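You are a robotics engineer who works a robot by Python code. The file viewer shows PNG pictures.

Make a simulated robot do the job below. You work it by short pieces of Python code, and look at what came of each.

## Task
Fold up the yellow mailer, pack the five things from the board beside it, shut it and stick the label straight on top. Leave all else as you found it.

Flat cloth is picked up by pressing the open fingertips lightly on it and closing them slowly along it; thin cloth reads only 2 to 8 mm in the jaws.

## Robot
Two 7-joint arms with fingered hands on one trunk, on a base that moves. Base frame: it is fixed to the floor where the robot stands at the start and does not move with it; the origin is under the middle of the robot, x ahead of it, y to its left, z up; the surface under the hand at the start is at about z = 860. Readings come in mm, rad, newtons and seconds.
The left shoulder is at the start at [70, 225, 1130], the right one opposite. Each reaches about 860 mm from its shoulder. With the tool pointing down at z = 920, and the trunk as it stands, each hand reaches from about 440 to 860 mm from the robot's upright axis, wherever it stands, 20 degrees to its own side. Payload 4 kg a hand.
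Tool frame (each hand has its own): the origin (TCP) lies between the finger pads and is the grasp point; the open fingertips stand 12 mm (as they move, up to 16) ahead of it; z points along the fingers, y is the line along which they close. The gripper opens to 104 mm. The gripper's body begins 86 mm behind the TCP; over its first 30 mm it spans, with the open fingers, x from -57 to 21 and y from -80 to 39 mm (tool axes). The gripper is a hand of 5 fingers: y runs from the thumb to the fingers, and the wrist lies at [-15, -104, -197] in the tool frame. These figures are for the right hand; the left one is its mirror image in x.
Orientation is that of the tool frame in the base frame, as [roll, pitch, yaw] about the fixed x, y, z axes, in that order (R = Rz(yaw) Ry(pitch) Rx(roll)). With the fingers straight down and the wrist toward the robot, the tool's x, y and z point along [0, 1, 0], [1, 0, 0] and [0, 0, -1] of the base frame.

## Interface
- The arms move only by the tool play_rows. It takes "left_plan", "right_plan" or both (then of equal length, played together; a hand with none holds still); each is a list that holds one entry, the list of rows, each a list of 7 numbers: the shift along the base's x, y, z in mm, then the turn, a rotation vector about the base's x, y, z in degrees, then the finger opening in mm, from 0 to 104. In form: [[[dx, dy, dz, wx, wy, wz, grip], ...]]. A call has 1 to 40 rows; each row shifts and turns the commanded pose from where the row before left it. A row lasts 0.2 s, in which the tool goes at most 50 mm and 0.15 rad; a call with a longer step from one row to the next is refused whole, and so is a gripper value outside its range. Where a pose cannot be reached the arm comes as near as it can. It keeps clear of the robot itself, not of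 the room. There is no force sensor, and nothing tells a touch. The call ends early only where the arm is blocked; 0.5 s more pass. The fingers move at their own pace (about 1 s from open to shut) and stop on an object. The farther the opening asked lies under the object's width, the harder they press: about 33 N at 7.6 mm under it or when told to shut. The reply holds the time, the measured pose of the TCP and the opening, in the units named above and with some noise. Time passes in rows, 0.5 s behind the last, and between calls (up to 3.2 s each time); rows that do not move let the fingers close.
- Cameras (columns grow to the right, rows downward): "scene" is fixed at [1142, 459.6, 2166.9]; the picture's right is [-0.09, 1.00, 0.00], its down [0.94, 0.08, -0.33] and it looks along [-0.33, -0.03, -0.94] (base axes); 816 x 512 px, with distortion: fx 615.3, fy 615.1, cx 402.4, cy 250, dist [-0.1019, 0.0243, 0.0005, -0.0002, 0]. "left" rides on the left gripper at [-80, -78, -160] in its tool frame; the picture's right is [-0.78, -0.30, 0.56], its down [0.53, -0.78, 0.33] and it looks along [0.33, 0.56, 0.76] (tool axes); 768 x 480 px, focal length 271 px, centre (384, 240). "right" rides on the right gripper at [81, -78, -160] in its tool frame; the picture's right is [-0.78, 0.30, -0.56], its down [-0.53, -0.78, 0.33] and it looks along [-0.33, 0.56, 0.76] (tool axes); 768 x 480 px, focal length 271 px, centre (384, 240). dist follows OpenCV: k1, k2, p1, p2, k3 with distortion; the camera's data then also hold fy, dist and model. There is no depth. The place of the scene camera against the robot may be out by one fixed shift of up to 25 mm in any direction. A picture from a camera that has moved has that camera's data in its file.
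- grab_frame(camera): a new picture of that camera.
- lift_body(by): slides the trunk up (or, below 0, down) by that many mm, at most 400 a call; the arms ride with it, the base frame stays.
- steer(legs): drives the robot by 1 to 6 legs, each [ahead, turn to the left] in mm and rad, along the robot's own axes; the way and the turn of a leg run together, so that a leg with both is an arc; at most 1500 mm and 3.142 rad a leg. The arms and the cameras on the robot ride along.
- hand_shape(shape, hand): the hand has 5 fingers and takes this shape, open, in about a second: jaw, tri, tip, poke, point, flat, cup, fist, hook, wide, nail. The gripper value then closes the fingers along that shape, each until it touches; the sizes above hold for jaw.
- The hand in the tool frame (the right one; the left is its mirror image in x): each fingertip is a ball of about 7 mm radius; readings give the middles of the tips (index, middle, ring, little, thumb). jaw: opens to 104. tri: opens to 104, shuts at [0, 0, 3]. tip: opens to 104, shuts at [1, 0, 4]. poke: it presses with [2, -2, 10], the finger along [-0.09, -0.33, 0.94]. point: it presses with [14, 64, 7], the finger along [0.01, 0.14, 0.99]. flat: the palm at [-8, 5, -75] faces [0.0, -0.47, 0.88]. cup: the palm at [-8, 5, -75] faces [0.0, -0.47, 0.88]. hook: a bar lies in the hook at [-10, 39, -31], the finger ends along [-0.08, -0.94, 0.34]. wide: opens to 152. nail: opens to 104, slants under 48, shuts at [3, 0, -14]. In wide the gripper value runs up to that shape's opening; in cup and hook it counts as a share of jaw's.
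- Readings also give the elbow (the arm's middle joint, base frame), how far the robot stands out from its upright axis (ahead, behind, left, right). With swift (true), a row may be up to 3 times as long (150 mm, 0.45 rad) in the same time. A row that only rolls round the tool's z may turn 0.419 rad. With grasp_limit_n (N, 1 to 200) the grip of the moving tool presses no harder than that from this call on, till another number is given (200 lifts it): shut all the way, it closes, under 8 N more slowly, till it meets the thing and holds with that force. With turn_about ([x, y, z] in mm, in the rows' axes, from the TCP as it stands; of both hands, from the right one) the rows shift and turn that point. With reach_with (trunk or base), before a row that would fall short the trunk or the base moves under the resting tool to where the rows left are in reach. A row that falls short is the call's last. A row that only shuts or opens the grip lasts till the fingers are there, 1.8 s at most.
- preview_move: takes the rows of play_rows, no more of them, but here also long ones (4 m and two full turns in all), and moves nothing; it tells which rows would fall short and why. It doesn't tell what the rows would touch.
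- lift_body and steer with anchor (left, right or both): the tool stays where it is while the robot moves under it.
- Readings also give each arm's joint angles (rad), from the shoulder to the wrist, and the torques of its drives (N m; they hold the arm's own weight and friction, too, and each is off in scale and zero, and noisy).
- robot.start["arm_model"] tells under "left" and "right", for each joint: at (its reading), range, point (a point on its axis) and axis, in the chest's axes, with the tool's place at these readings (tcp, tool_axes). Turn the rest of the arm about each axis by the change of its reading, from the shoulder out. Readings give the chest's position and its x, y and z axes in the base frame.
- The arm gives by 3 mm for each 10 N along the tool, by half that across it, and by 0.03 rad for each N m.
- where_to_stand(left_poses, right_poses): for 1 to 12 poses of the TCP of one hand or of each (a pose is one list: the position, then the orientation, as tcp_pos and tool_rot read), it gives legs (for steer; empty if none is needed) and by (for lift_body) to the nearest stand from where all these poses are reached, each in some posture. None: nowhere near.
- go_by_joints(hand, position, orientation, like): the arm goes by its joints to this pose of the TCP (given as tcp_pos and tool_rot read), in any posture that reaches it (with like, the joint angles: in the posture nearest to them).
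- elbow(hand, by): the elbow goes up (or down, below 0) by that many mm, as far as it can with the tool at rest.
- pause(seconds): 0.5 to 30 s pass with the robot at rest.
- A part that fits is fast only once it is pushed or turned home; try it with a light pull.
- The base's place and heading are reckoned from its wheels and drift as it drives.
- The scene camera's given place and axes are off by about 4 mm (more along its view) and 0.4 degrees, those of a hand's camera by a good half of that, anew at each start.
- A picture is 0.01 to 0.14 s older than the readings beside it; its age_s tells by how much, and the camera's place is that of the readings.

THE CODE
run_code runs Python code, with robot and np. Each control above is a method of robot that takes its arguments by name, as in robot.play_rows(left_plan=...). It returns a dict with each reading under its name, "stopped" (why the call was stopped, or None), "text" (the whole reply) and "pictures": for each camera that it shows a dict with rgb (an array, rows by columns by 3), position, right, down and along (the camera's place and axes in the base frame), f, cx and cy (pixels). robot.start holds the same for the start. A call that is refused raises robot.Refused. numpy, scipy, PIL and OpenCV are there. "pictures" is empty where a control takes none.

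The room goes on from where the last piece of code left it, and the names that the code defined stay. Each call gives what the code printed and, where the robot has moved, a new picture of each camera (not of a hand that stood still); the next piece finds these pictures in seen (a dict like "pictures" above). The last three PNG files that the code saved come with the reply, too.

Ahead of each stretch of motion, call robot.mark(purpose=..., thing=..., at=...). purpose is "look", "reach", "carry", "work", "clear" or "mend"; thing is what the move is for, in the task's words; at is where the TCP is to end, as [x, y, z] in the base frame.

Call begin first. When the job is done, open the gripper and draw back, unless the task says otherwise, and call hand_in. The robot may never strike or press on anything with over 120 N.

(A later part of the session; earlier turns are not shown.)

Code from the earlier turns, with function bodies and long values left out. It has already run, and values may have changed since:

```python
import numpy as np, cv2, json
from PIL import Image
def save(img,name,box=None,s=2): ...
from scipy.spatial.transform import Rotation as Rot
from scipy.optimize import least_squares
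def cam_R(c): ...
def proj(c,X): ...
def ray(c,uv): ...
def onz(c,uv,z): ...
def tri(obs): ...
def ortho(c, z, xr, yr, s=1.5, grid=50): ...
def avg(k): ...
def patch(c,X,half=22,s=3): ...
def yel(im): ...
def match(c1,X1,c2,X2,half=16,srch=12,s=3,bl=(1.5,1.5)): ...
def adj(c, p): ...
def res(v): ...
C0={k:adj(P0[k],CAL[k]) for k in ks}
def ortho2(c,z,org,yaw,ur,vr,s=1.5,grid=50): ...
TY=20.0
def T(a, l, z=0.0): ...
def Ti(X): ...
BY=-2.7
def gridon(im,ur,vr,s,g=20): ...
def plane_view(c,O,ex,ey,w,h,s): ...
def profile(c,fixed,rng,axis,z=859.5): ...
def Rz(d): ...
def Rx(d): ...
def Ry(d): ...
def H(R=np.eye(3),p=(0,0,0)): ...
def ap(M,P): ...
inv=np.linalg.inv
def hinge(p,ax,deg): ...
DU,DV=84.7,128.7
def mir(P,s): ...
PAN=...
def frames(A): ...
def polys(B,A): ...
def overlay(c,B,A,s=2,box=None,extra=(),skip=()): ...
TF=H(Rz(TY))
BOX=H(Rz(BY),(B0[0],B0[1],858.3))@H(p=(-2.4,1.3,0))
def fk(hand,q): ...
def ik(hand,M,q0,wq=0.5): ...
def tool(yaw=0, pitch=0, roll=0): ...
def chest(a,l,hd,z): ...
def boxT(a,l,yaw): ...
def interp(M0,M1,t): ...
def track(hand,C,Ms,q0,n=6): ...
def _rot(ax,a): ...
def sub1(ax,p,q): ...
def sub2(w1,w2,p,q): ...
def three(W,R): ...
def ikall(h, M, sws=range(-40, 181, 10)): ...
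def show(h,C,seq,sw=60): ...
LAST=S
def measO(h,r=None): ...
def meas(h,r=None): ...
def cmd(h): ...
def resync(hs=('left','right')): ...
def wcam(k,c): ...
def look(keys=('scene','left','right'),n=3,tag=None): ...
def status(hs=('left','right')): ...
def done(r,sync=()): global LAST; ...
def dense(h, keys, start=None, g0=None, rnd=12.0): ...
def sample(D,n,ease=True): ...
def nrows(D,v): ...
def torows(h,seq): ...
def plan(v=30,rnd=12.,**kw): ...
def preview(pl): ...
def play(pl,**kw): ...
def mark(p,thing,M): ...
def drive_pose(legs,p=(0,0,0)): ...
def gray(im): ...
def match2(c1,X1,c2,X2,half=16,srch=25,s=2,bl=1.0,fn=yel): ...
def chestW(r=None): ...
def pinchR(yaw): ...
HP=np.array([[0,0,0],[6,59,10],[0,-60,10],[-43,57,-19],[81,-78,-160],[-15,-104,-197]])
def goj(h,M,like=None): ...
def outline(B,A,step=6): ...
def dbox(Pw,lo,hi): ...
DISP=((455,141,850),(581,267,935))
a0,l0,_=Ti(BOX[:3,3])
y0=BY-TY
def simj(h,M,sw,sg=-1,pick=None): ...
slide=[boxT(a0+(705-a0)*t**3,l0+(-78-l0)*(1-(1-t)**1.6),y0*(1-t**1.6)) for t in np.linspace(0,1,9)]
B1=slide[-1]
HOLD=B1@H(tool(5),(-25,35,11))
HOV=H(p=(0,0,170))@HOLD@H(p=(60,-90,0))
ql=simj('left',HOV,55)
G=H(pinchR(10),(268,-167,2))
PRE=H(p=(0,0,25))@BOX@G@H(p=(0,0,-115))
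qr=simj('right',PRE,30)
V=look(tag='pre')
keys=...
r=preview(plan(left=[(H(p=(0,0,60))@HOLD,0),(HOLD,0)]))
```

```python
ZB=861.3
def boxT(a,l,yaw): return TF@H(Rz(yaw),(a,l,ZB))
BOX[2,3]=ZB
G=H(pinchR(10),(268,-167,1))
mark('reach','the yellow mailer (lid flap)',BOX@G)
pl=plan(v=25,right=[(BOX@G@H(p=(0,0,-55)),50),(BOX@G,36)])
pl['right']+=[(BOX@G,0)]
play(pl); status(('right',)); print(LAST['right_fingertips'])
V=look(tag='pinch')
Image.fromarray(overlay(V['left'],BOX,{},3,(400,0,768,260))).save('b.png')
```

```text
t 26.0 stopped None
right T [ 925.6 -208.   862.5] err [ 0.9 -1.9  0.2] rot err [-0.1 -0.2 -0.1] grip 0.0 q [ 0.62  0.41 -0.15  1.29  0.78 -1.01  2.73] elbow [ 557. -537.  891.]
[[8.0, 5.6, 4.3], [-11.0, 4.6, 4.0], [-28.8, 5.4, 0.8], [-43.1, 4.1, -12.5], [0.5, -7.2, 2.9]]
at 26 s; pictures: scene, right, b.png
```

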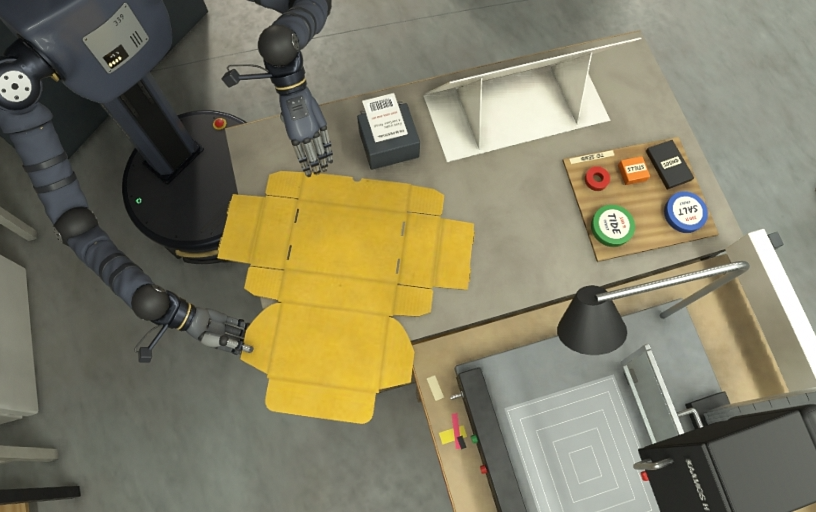

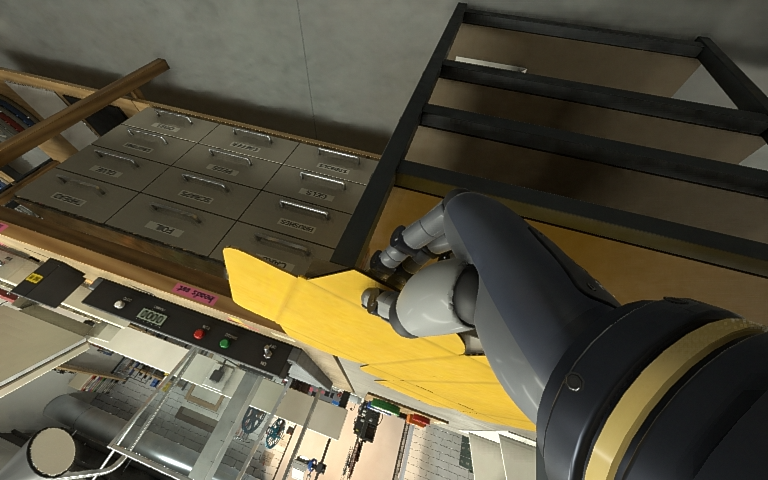

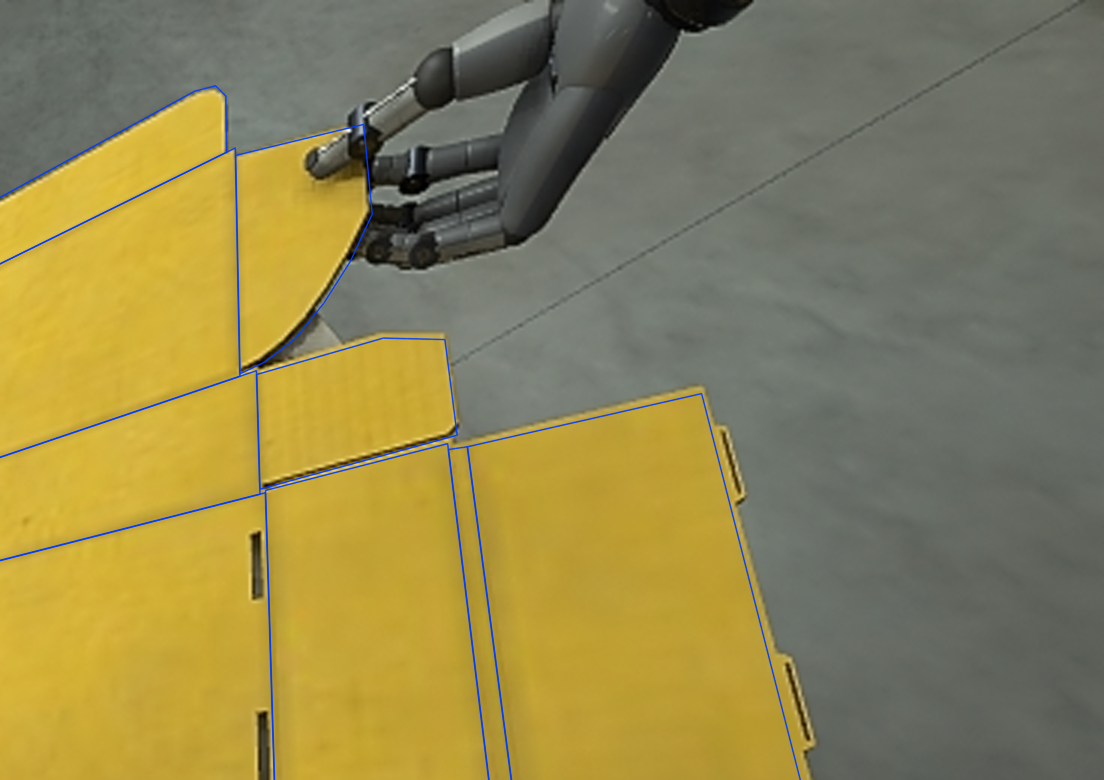

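```python
slide=[boxT(a0+(705-a0)*t**3,l0+(-78-l0)*(1-(1-t)**1.6),y0*(1-t**1.6)) for t in np.linspace(0,1,13)]; B1=slide[-1]
mark('carry','the yellow mailer',B1@G)
pl=plan(v=9,rnd=4,right=[(Bm@G,0) for Bm in slide[1:]]); print(len(pl['right']))
play(pl); status(('right',)); print(LAST['right_fingertips'])
V=look(tag='slid')
Image.fromarray(overlay(V['scene'],B1,{},3,(130,100,470,440))).save('a.png')
Image.fromarray(overlay(V['left'],B1,{},2,(250,0,768,480))).save('b.png')
```

```text
18
t 30.5 stopped None
right T [ 972.6 -245.8  861.6] err [-0.1 -0.9 -0.7] rot err [ 0.2 -0.1 -0.4] grip 0.0 q [ 0.99  0.47 -0.12  0.55  1.23 -1.21  1.86] elbow [ 619. -516.  984.]
[[6.1, 4.6, 4.2], [-11.8, 4.0, 4.7], [-27.6, 3.3, -0.4], [-43.2, 3.2, -11.8], [-0.3, -6.4, 2.6]]
at 31 s; pictures: scene, right, a.png, b.png
```

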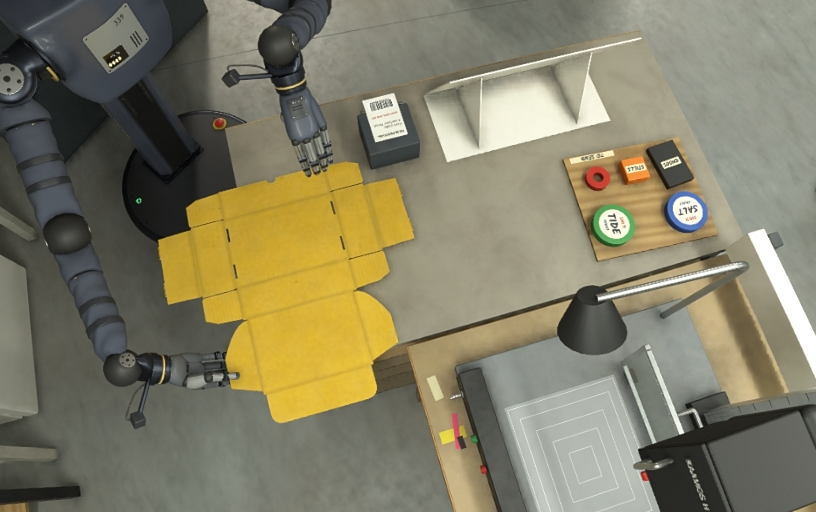

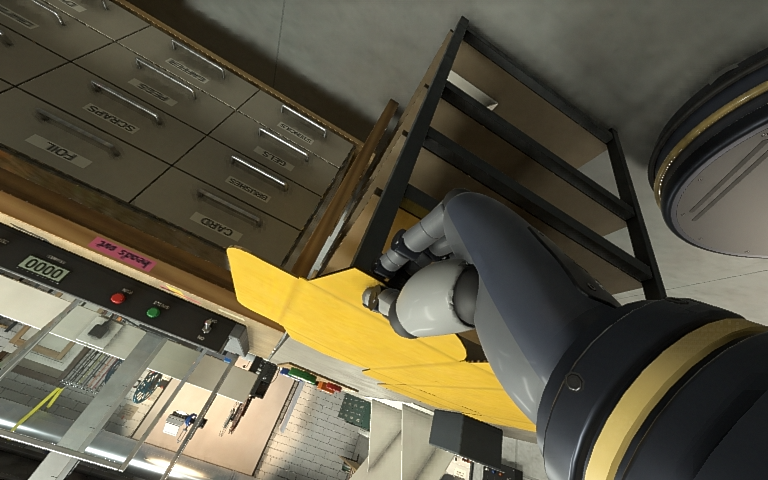

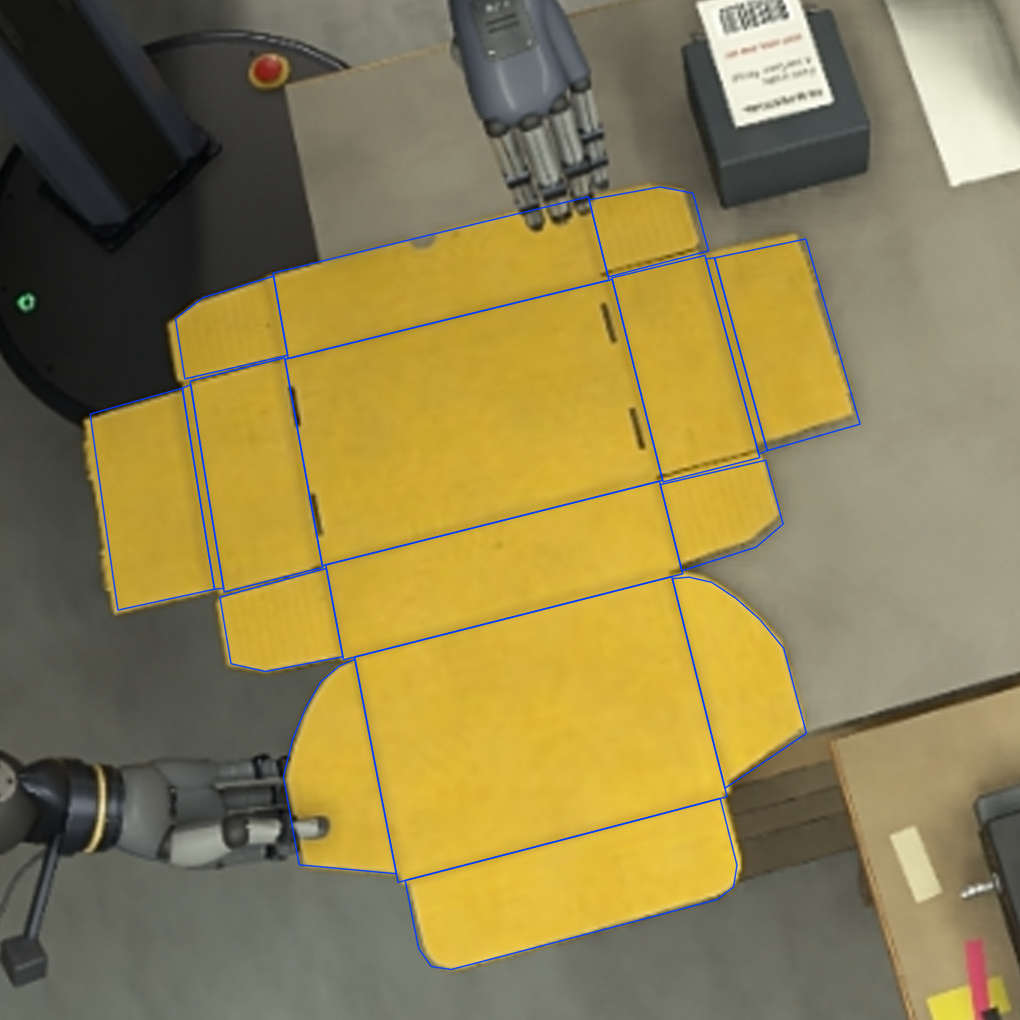

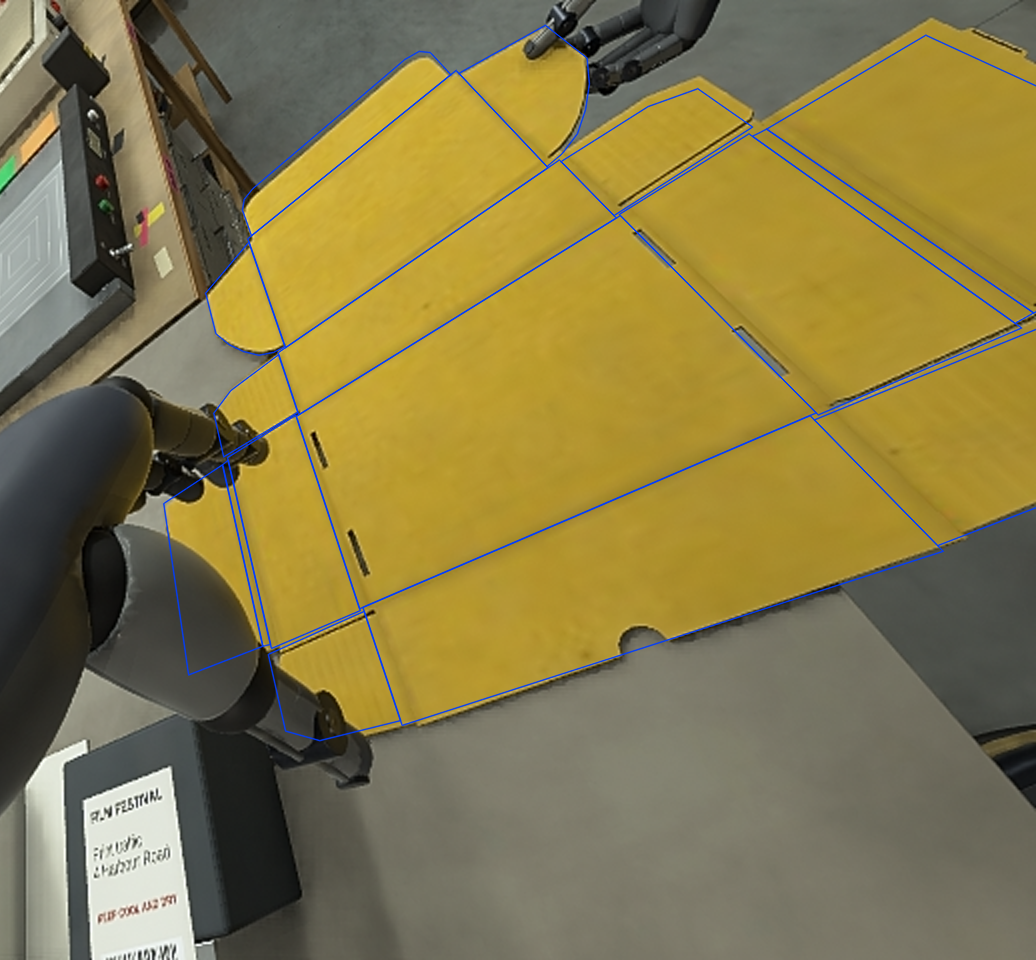

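```python
from scipy.ndimage import map_coordinates
TH=2.8
def edgepts(step=7):
    out=[]
    for k,p in PAN.items():
        p=np.array(p); cen=p.mean(0)
        for i in range(len(p)):
            a,b=p[i],p[(i+1)%len(p)]; L=np.linalg.norm(b-a)
            if L<9: continue
            t=(b-a)/L; n=np.array([t[1],-t[0]]); n*=np.sign(n@(a-cen))
            for s in np.linspace(4,L-4,max(1,int(L/step))): out.append((k,np.r_[a+t*s,0],np.r_[t,0],np.r_[n,0]))
    return out
EP=edgepts(); EK=np.array([e[0] for e in EP]); EX=np.array([e[1] for e in EP]); ET=np.array([e[2] for e in EP]); EN=np.array([e[3] for e in EP])
def world_pts(B,A,c,idx=None,d=0):
    F=frames(A); idx=np.arange(len(EP)) if idx is None else idx; out=np.zeros((len(idx),3)); X=(EX+d)[idx]
    for k in set(EK[idx]):
        M=B@F[k]; m=EK[idx]==k; Y=ap(M,X[m]); nn=M[:3,2]
        out[m]=Y+np.sign((c['position']-Y)@nn)[:,None]*nn*TH/2
    return out
def ymap(c):
    im=c['rgb'].astype(np.float32); r,g,b=im[...,0],im[...,1],im[...,2]
    return np.clip(np.minimum(r,g*1.35)-b*1.15-np.maximum(g-r,0)*2,0,None)
def fit(V,B,A,free=(),pose='xya',R=(8,5,3,2.5),keys=None,sig=25,skip=(),verbose=True,hide={}):
    keys=keys or list(V); A=dict(A); A0=dict(A); B00=B.copy(); x=np.zeros(6+len(free)); act=np.array([i for i,ch in enumerate('xyzrpa') if ch in pose]+list(range(6,6+len(free))))
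    def model(x):
        Bm=B00@H(Rz(x[5])@Ry(x[4])@Rx(x[3]),x[:3]); Am=dict(A0)
        for i,k in enumerate(free): Am[k]=A0.get(k,0)+x[6+i]
        return Bm,Am
    Y={k:ymap(V[k]) for k in keys}
    for rad in R:
        Bm,Am=model(x); data=[]
        for k in keys:
            c=V[k]; p=proj(c,world_pts(Bm,Am,c)); tt=proj(c,world_pts(Bm,Am,c,d=ET))-p; nn=proj(c,world_pts(Bm,Am,c,d=EN))-p
            n=np.c_[tt[:,1],-tt[:,0]]; n/=np.linalg.norm(n,axis=1)[:,None]+1e-9; n*=np.sign((n*nn).sum(1))[:,None]
            hh,ww=Y[k].shape; ok=np.isfinite(p).all(1)&np.isfinite(n).all(1); p=np.nan_to_num(p); n=np.nan_to_num(n)
            ok&=(p[:,0]>rad+3)&(p[:,0]<ww-rad-4)&(p[:,1]>rad+3)&(p[:,1]<hh-rad-4)&~np.isin(EK,skip)
            mask=np.zeros((hh*2,ww*2),np.uint8)
            for kk,pp in polys(Bm,Am).items():
                q=proj(c,pp)
                if np.isfinite(q).all() and np.abs(q).max()<9000: cv2.fillPoly(mask,[(q*2+.5).round().astype(np.int32)],1)
            for dd in(3.5,6):
                o=np.clip(((p+n*dd)*2+.5).round().astype(int),0,[ww*2-1,hh*2-1]); ok&=mask[o[:,1],o[:,0]]==0
            for bx in hide.get(k,()): ok&=~((p[:,0]>bx[0])&(p[:,0]<bx[2])&(p[:,1]>bx[1])&(p[:,1]<bx[3]))
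            idx=np.where(ok)[0]; s=np.arange(-rad-2,rad+2.01,0.25)
            if not len(idx): continue
            q=p[idx,None]+n[idx,None]*s[None,:,None]; pr=map_coordinates(Y[k],[q[...,1],q[...,0]],order=1)
            g=pr[:,:-8]-pr[:,8:]; j=g.argmax(1); good=(g.max(1)>22)&(j>0)&(j<g.shape[1]-1)&(pr[np.arange(len(idx)),np.minimum(j+12,len(s)-1)]<0.55*pr[np.arange(len(idx)),j])
            idx=idx[good]; data.append((c,idx,p[idx]+n[idx]*s[j[good]+4][:,None],n[idx],k))
        def f(z):
            xx=x.copy(); xx[act]=z; Bm,Am=model(xx)
            return np.concatenate([((proj(c,world_pts(Bm,Am,c,idx))-t)*n).sum(1) for c,idx,t,n,k in data]+[xx[act]/sig])
        so=least_squares(f,x[act],loss='cauchy',f_scale=max(0.7,rad/4),diff_step=None); x[act]=so.x
    Bm,Am=model(x); e=so.fun[:-len(act)]; sd=np.sqrt(np.diag(np.linalg.pinv(so.jac.T@so.jac)))
    if verbose: print('box',Ti(Bm[:3,3]).round(1),'rpy',Rot.from_matrix((inv(TF)@Bm)[:3,:3]).as_euler('xyz',degrees=True).round(1),{k:f'{Am[k]:.1f}±{sd[len(act)-len(free)+i]:.1f}' for i,k in enumerate(free)},'n',[(d[4],len(d[1])) for d in data],'med',np.median(abs(e)).round(2))
    return Bm,Am
Bf,Af=fit(V,B1,{},free=('back','lid','dustR','outR','outL','front'),pose='xyzrpa')
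Bf2,Af2=fit(C0,BOX,{},pose='xyza')
```

```text
box [703.8 -81.5 873.6] rpy [ 0.  -1.8  1.1] {'back': '-10.0±0.9', 'lid': '5.4±0.8', 'dustR': '1.8±0.6', 'outR': '-3.4±0.4', 'outL': '-4.3±0.3', 'front': '-7.4±0.6'} n [('scene', 285), ('left', 193), ('right', 252)] med 0.42
box [742.1  51.4 858.2] rpy [  0.    0.  -22.5] {} n [('scene', 291), ('left', 189), ('right', 160)] med 0.25
at 31 s; pictures: none, as the robot has not moved
```

```python
Image.fromarray(overlay(V['right'],Bf,Af,3,(200,220,560,460))).save('a.png')
Image.fromarray(overlay(V['left'],Bf,Af,2,(250,0,768,480))).save('b.png')
Bg,Ag=fit(V,B1,{},free=('back','lid','dustR','outR','outL','front'),pose='xyzrpa',keys=('scene','left'))
Bg,Ag=fit(V,B1,{},free=(),pose='xyza',keys=('scene','left'))
```

```text
box [704.2 -82.3 865.5] rpy [-0.2 -0.6  1.1] {'back': '-1.7±1.4', 'lid': '-1.6±1.3', 'dustR': '-1.5±0.9', 'outR': '-0.7±0.5', 'outL': '-0.9±0.8', 'front': '-3.6±1.7'} n [('scene', 285), ('left', 201)] med 0.26
box [704.3 -82.3 859.6] rpy [0.  0.  1.1] {} n [('scene', 282), ('left', 181)] med 0.48
at 31 s; pictures: a.png, b.png
```

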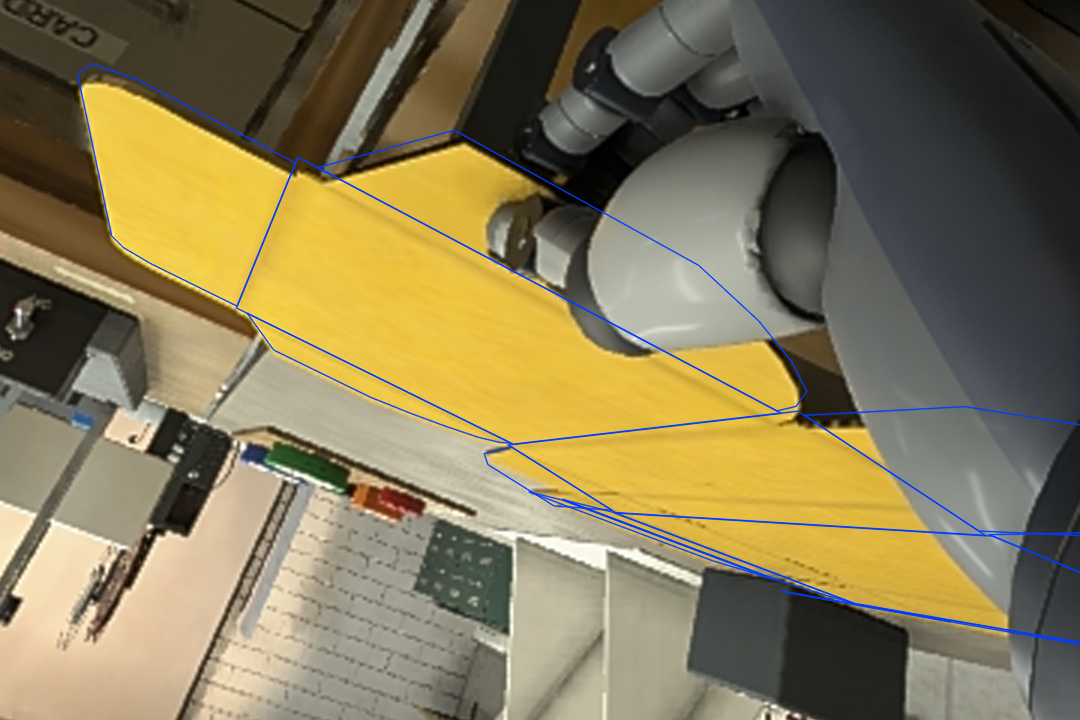

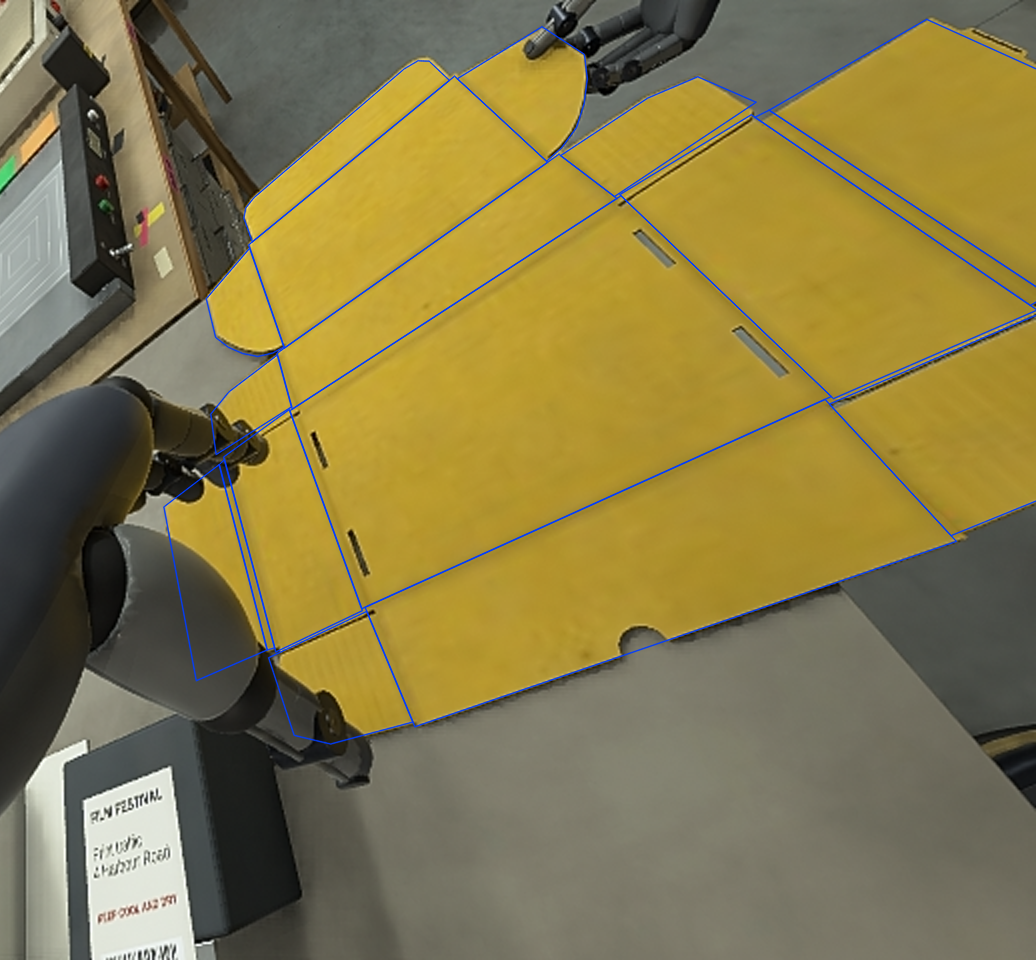

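```python
B1=boxT(704.2,-82.3,1.1)
HOLD=B1@H(tool(5),(-25,30,9))
mark('reach','the yellow mailer (floor panel)',HOLD)
pl=plan(v=30,left=[(H(p=(0,0,45))@HOLD,0),(H(p=(0,0,10))@HOLD,0)])
pl['left']+=[(H(p=(0,0,z))@HOLD,0) for z in(5,2,0)]
play(pl); status(); print(LAST['left_fingertips'],LAST['left_joint torques'])
V=look(tag='hold')
Bg,Ag=fit(V,B1,{},free=('back','lid'),pose='xya',keys=('scene',))
Image.fromarray(overlay(V['left'],B1,{},1.6)).save('b.png')
```

```text
t 33.4 stopped None
left T [679.4 -55.6 875.4] err [ 1.6 -2.4  5.1] rot err [ 0.1 -0.1 -0.1] grip 0.0 q [ 1.11  0.19 -1.03  1.35  0.73 -1.28  0.45] elbow [287.  35. 991.]
right T [ 973.1 -246.1  863.1] err [ 0.5 -1.   0.8] rot err [ 0.2 -0.5  0.1] grip 0.0 q [ 1.    0.47 -0.13  0.53  1.23 -1.21  1.83] elbow [ 625. -514.  986.]
[[-6.1, 2.5, 3.9], [11.3, 2.8, 3.4], [26.5, 4.1, -0.5], [42.3, 5.8, -11.9], [0.0, -11.7, 2.9]] [15.17, -1.37, 4.66, 2.4, -0.48, 0.79, 0.14]
box [703.2 -83.7 861.3] rpy [0.  0.  1.5] {'back': '-1.8±2.0', 'lid': '2.5±2.6'} n [('scene', 289)] med 0.25
at 33 s; pictures: scene, right, left, b.png
```

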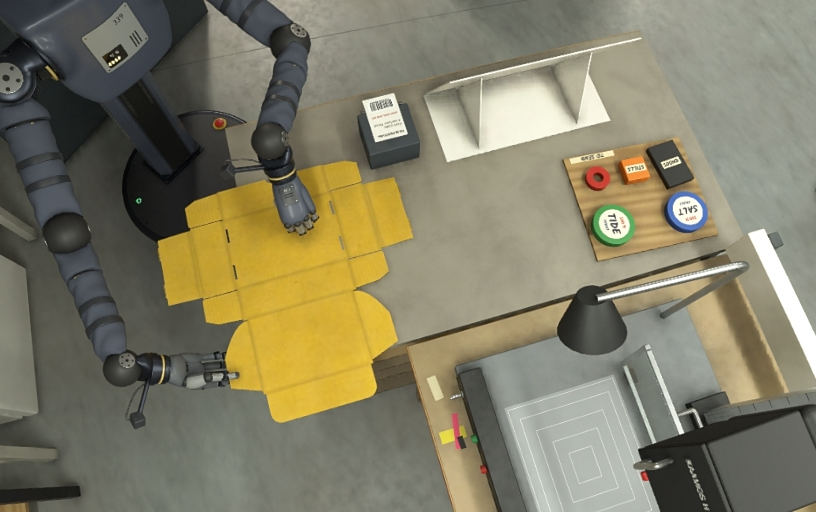

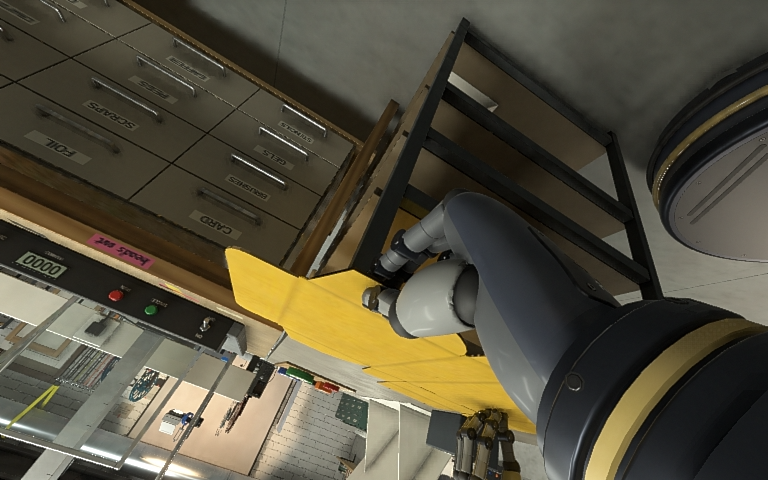

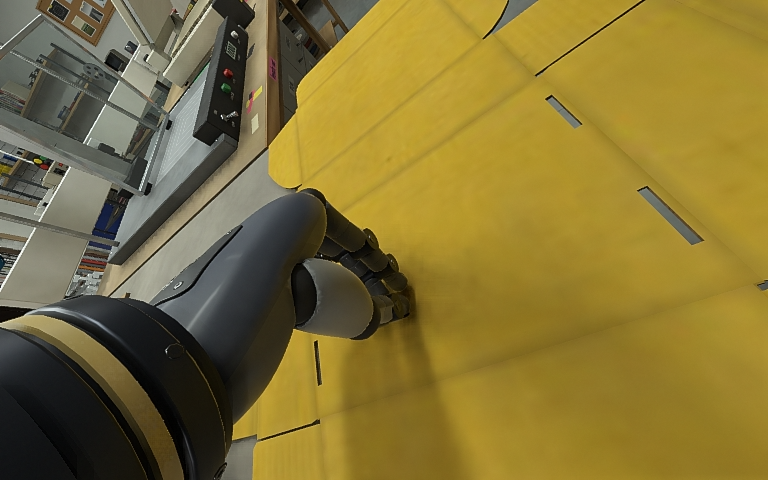

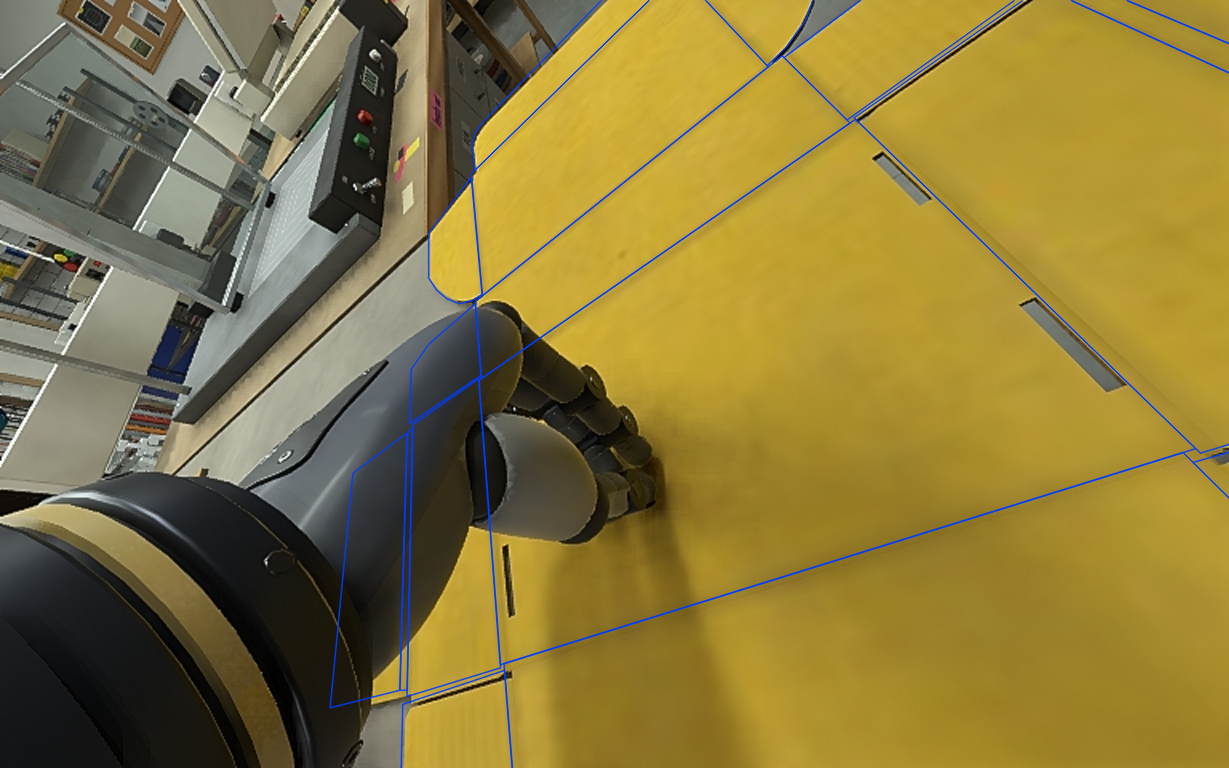

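```python
ZB=862.5
B1=boxT(703.5,-84,1.4)
G=inv(B1)@cmd('right'); print(G[:3,3].round(1))
def lidpose(b,l): return B1@frames({'back':b,'lid':l})['lid']@G
lk=lambda b:-22*min(1,b/70)
mark('work','the yellow mailer (back wall)',lidpose(90,lk(90)))
pl=plan(v=20,rnd=3,right=[(lidpose(b,lk(b)),0) for b in range(5,91,5)]); print(len(pl['right']))
play(pl); status(); print(LAST['right_fingertips'])
V=look(tag='b90')
HIDE={'left':[(0,185,440,480)],'right':[(330,185,768,480)]}
Bg,Ag=fit(V,B1,{'back':90,'lid':-22},free=('back','lid'),pose='xya',keys=('scene','left'),hide=HIDE,R=(14,8,5,3))
Image.fromarray(overlay(V['left'],Bg,Ag,1.6)).save('b.png')
Image.fromarray(overlay(V['scene'],Bg,Ag,3,(100,100,440,400))).save('a.png')
```

```text
[ 265.5 -167.5   -0.2]
16
t 36.9 stopped None
left T [679.  -53.8 875.5] err [ 0.6 -0.8  5.2] rot err [ 0.3 -0.2 -0. ] grip 0.0 q [ 1.1   0.19 -1.03  1.36  0.72 -1.27  0.45] elbow [285.  35. 990.]
right T [ 831.8 -250.6 1038.3] err [ 0.1 -2.3  2.9] rot err [ 0.2 -0.4 -0.4] grip 0.0 q [ 0.33  0.59 -0.01  1.85  0.87 -0.64  1.81] elbow [ 520. -629.  878.]
[[6.5, 1.6, 3.4], [-11.0, 4.0, 3.9], [-28.1, 5.7, 1.1], [-42.3, 3.8, -12.3], [-0.6, -9.1, 3.2]]
box [698.7 -81.6 862.5] rpy [ 0.   0.  -0.2] {'back': '73.5±3.8', 'lid': '-9.5±9.7'} n [('scene', 162), ('left', 4)] med 0.27
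at 37 s; pictures: scene, right, b.png, a.png
```

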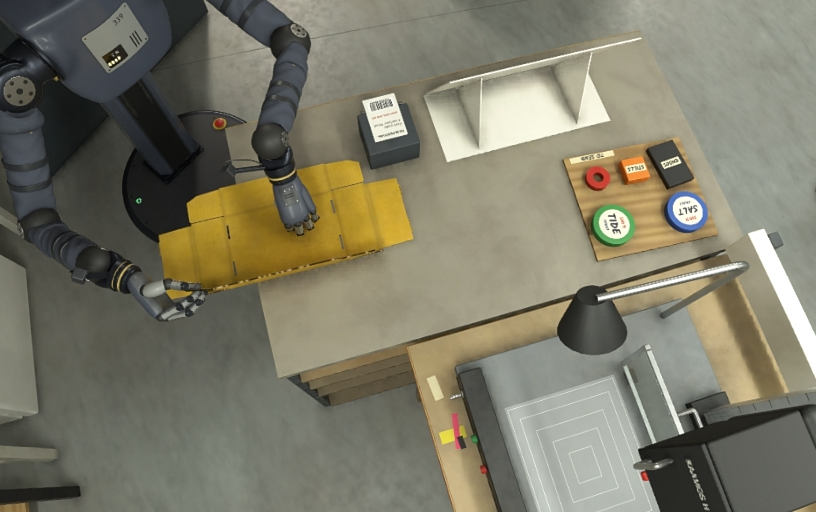

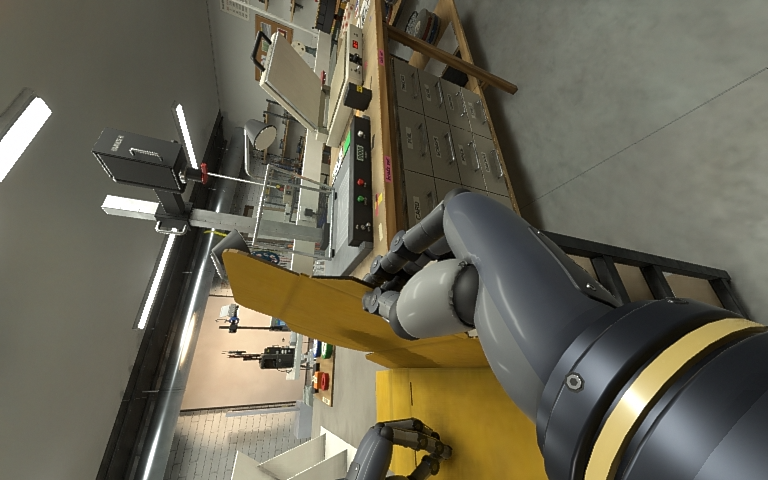

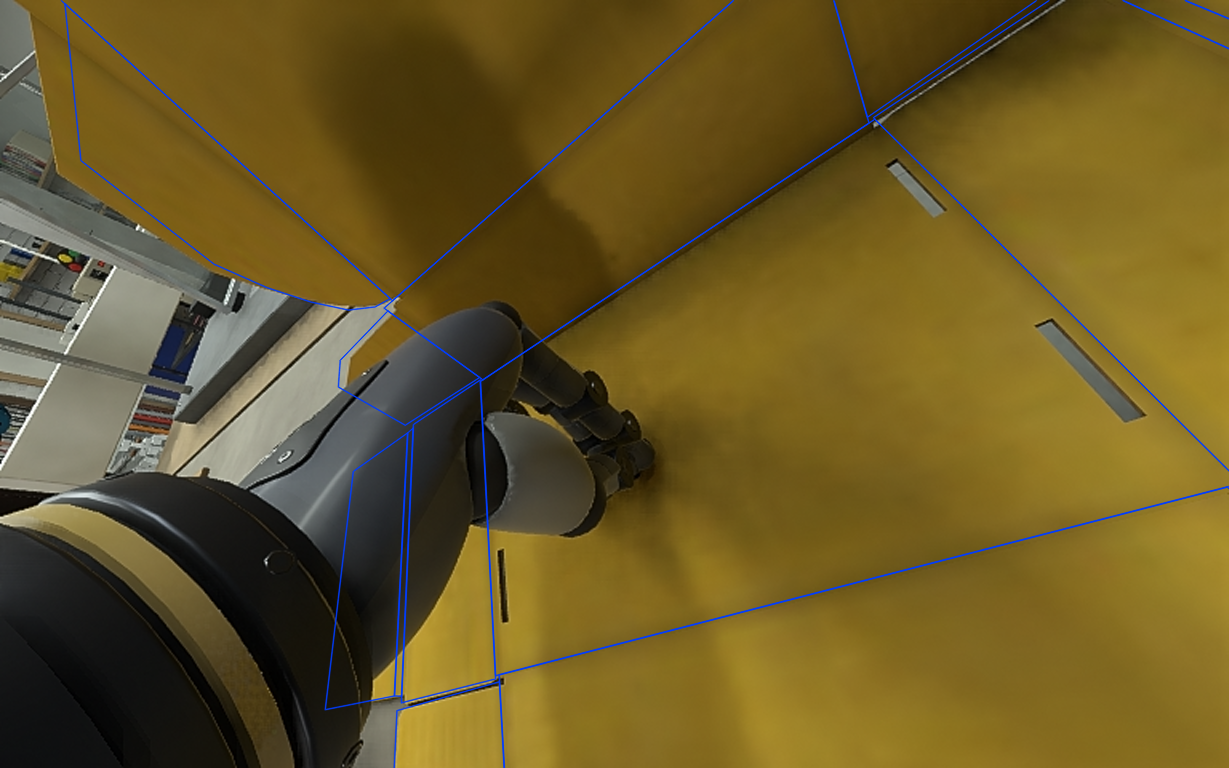

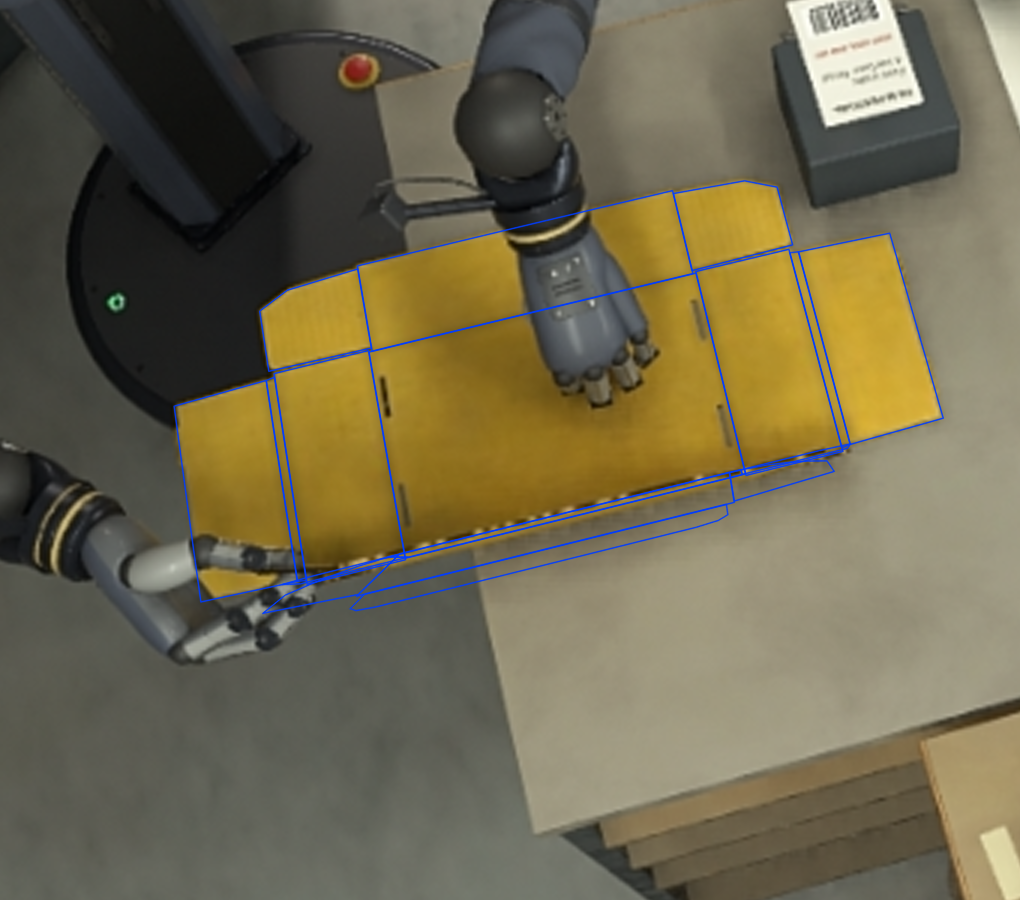

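```python
B1=boxT(698.7,-81.6,-0.2)
Bg,Ag=fit(V,B1,{'back':73,'lid':0},free=('back','lid'),pose='xya',keys=('scene','left'),hide=HIDE,R=(8,5,3))
Mr=H(p=(0,0,2.2))@cmd('right')
def swing(d): return B1@hinge((DU,0,0),(0,-1,0),d)@inv(B1)@Mr
mark('work','the yellow mailer (back wall)',swing(46))
pl=plan(v=20,rnd=3,right=[(swing(d),0) for d in np.linspace(4,46,10)]); preview(pl)
play(pl); status(); print(LAST['right_fingertips'])
V=look(tag='b120')
Bg,Ag=fit(V,B1,{'back':118,'lid':0},free=('back','lid'),pose='xya',keys=('scene','left'),hide=HIDE,R=(14,8,5,3))
Image.fromarray(overlay(V['right'],Bg,Ag,1.6)).save('b.png')
Image.fromarray(overlay(V['scene'],Bg,Ag,3,(100,80,440,340))).save('a.png')
```

```text
box [699.3 -81.2 862.5] rpy [ 0.   0.  -0.1] {'back': '68.7±0.4', 'lid': '2.5±0.5'} n [('scene', 410), ('left', 23)] med 0.55
12 rows: every row is in reach
right fingertips at the last pose, as now bent (base frame): [[727.0, 8.0, 1027.0], [735.0, 15.0, 1013.0], [742.0, 18.0, 997.0], [750.0, 10.0, 981.0], [720.0, 6.0, 1016.0]]
t 39.7 stopped None
left T [677.7 -54.2 874.5] err [-0.4 -1.6  4.2] rot err [ 0.3 -0.3 -0. ] grip 0.0 q [ 1.1   0.19 -1.03  1.36  0.72 -1.27  0.45] elbow [285.  35. 990.]
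right T [ 688.6 -249.1 1024.6] err [-2.2 -2.   4.7] rot err [ 0.3 -0.5  0. ] grip 0.0 q [-0.01  0.66 -0.16  2.05  0.62  0.12  1.38] elbow [ 453. -694.  864.]
[[6.5, 1.6, 3.4], [-11.0, 4.0, 3.9], [-27.4, 4.6, 1.5], [-42.3, 3.8, -12.3], [-0.5, -8.8, 3.9]]
box [697.8 -81.2 862.5] rpy [ 0.   0.  -0.7] {'back': '126.1±8.2', 'lid': '-11.5±9.9'} n [('scene', 258), ('left', 0)] med 0.27
at 40 s; pictures: scene, right, b.png, a.png
```

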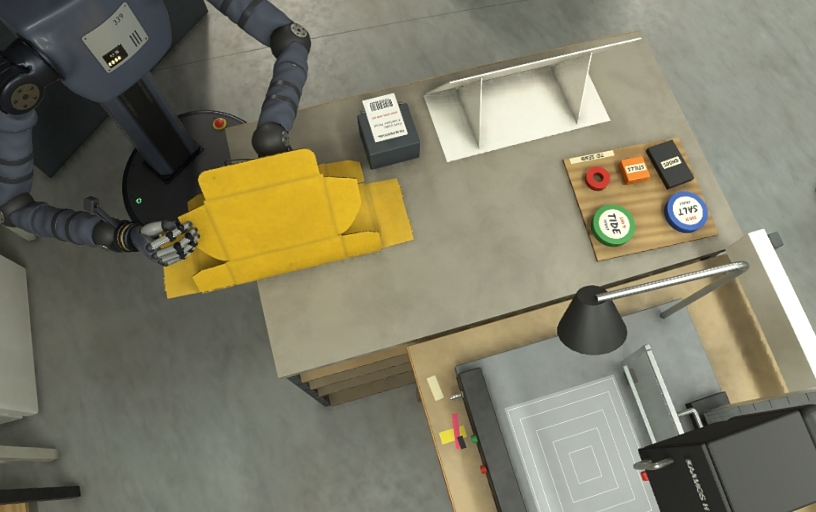

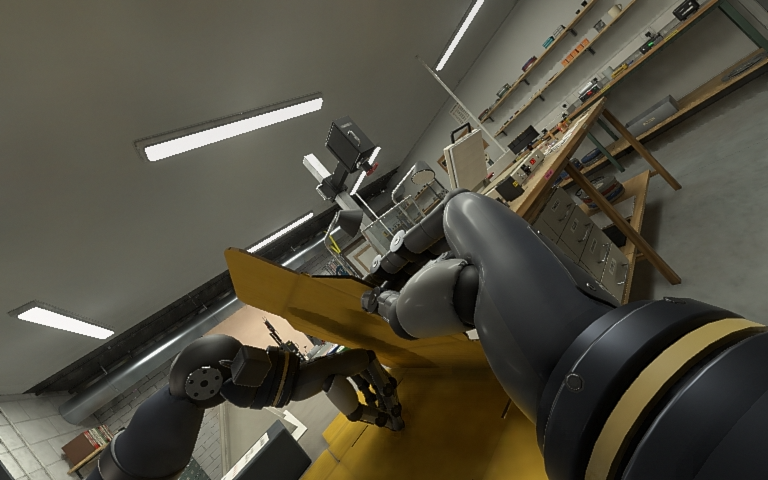

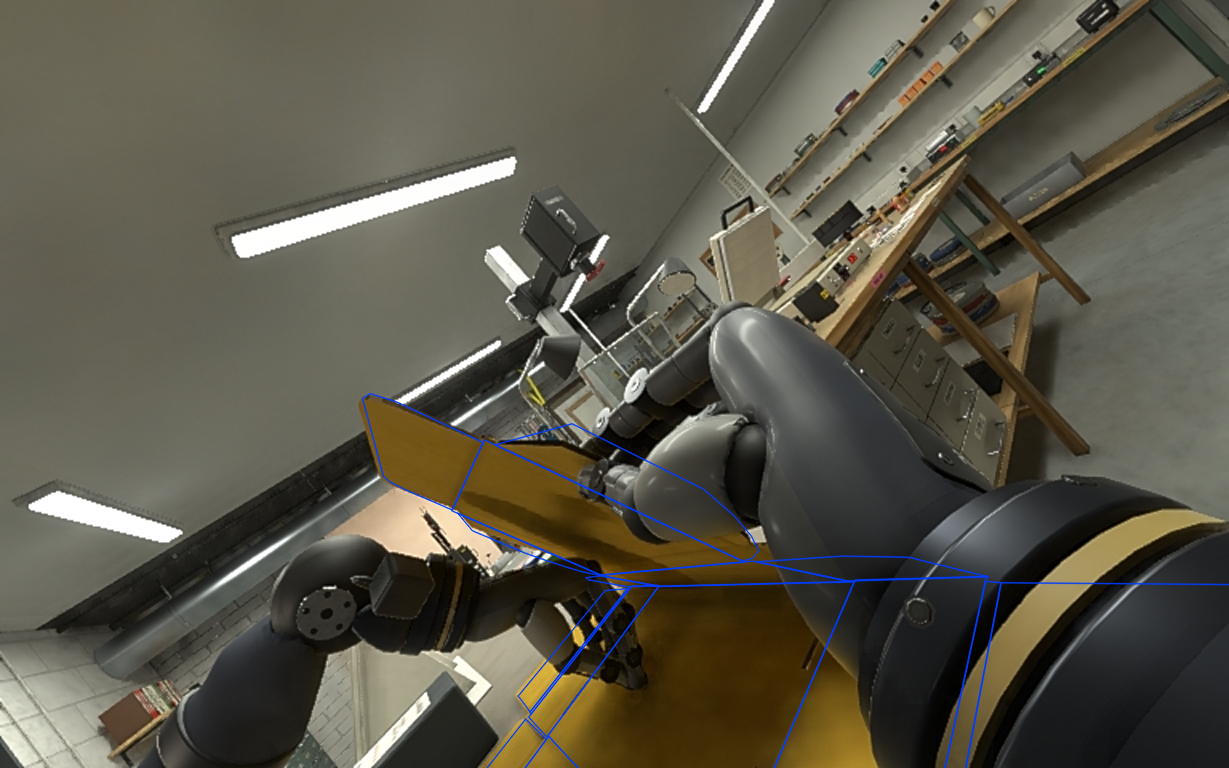

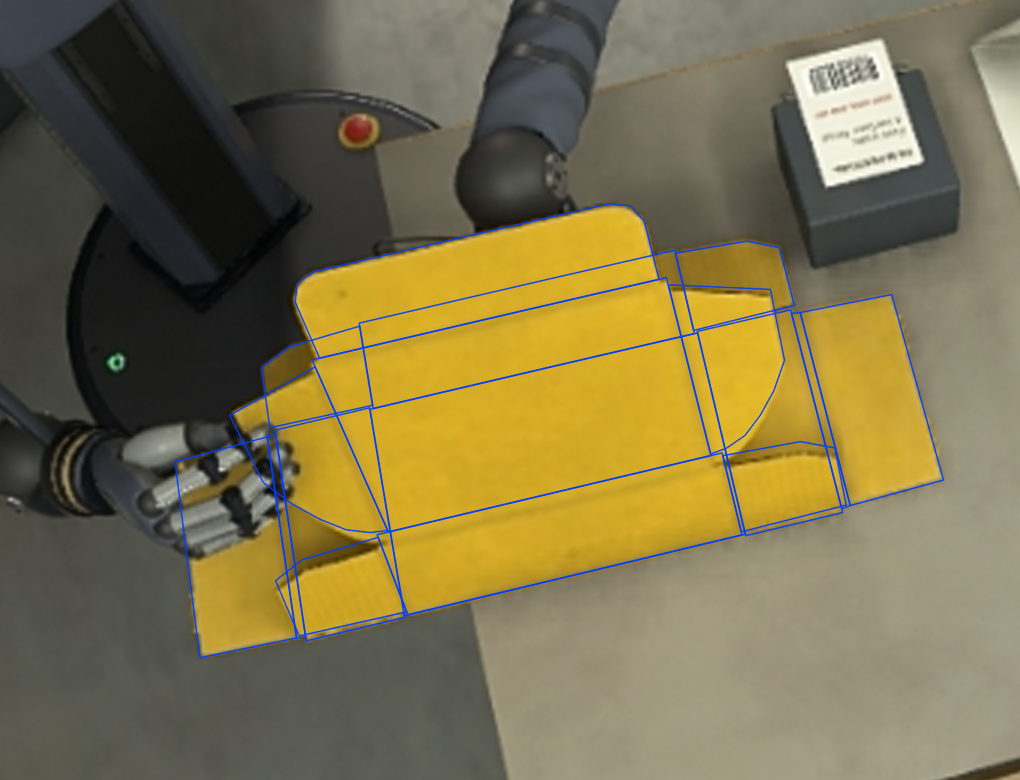

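```python
B1=boxT(697.8,-81.2,-0.6)
Mr=meas('right')
mark('clear','the yellow mailer (back wall)',swing(-20))
pl={'right':[(Mr,0),(swing(-2),10),(swing(-5),35),(swing(-10),60),(swing(-15),80),(swing(-20),100),(swing(-22),104)]}
play(pl); status(); print(LAST['right_fingertips'])
V=look(tag='b-open')
Bg,Ag=fit(V,B1,{'back':90,'lid':0},free=('back',),pose='xya',keys=('scene','left'),hide=HIDE,R=(20,14,8,5,3))
Image.fromarray(overlay(V['scene'],Bg,Ag,3,(100,80,440,340))).save('a.png')
```

```text
t 42.3 stopped None
left T [679.6 -54.6 873. ] err [ 1.5 -1.4  2.7] rot err [ 0.2 -0.4 -0.1] grip 0.0 q [ 1.1   0.19 -1.03  1.36  0.72 -1.27  0.45] elbow [286.  34. 992.]
right T [ 755.1 -250.  1048.2] err [-0.8 -0.6  0.9] rot err [ 0.   0.1 -0.1] grip 95.0 q [ 0.13  0.59 -0.03  2.03  0.76 -0.31  1.58] elbow [ 478. -656.  859.]
[[7.1, 61.4, 1.9], [-11.3, 58.5, 3.2], [-28.2, 59.9, -0.4], [-43.5, 55.8, -19.7], [0.2, -59.9, 1.3]]
box [698.3 -81.4 862.5] rpy [ 0.   0.  -1.6] {'back': '101.0±0.2'} n [('scene', 249), ('left', 1)] med 0.26
at 44 s; pictures: scene, right, a.png
```

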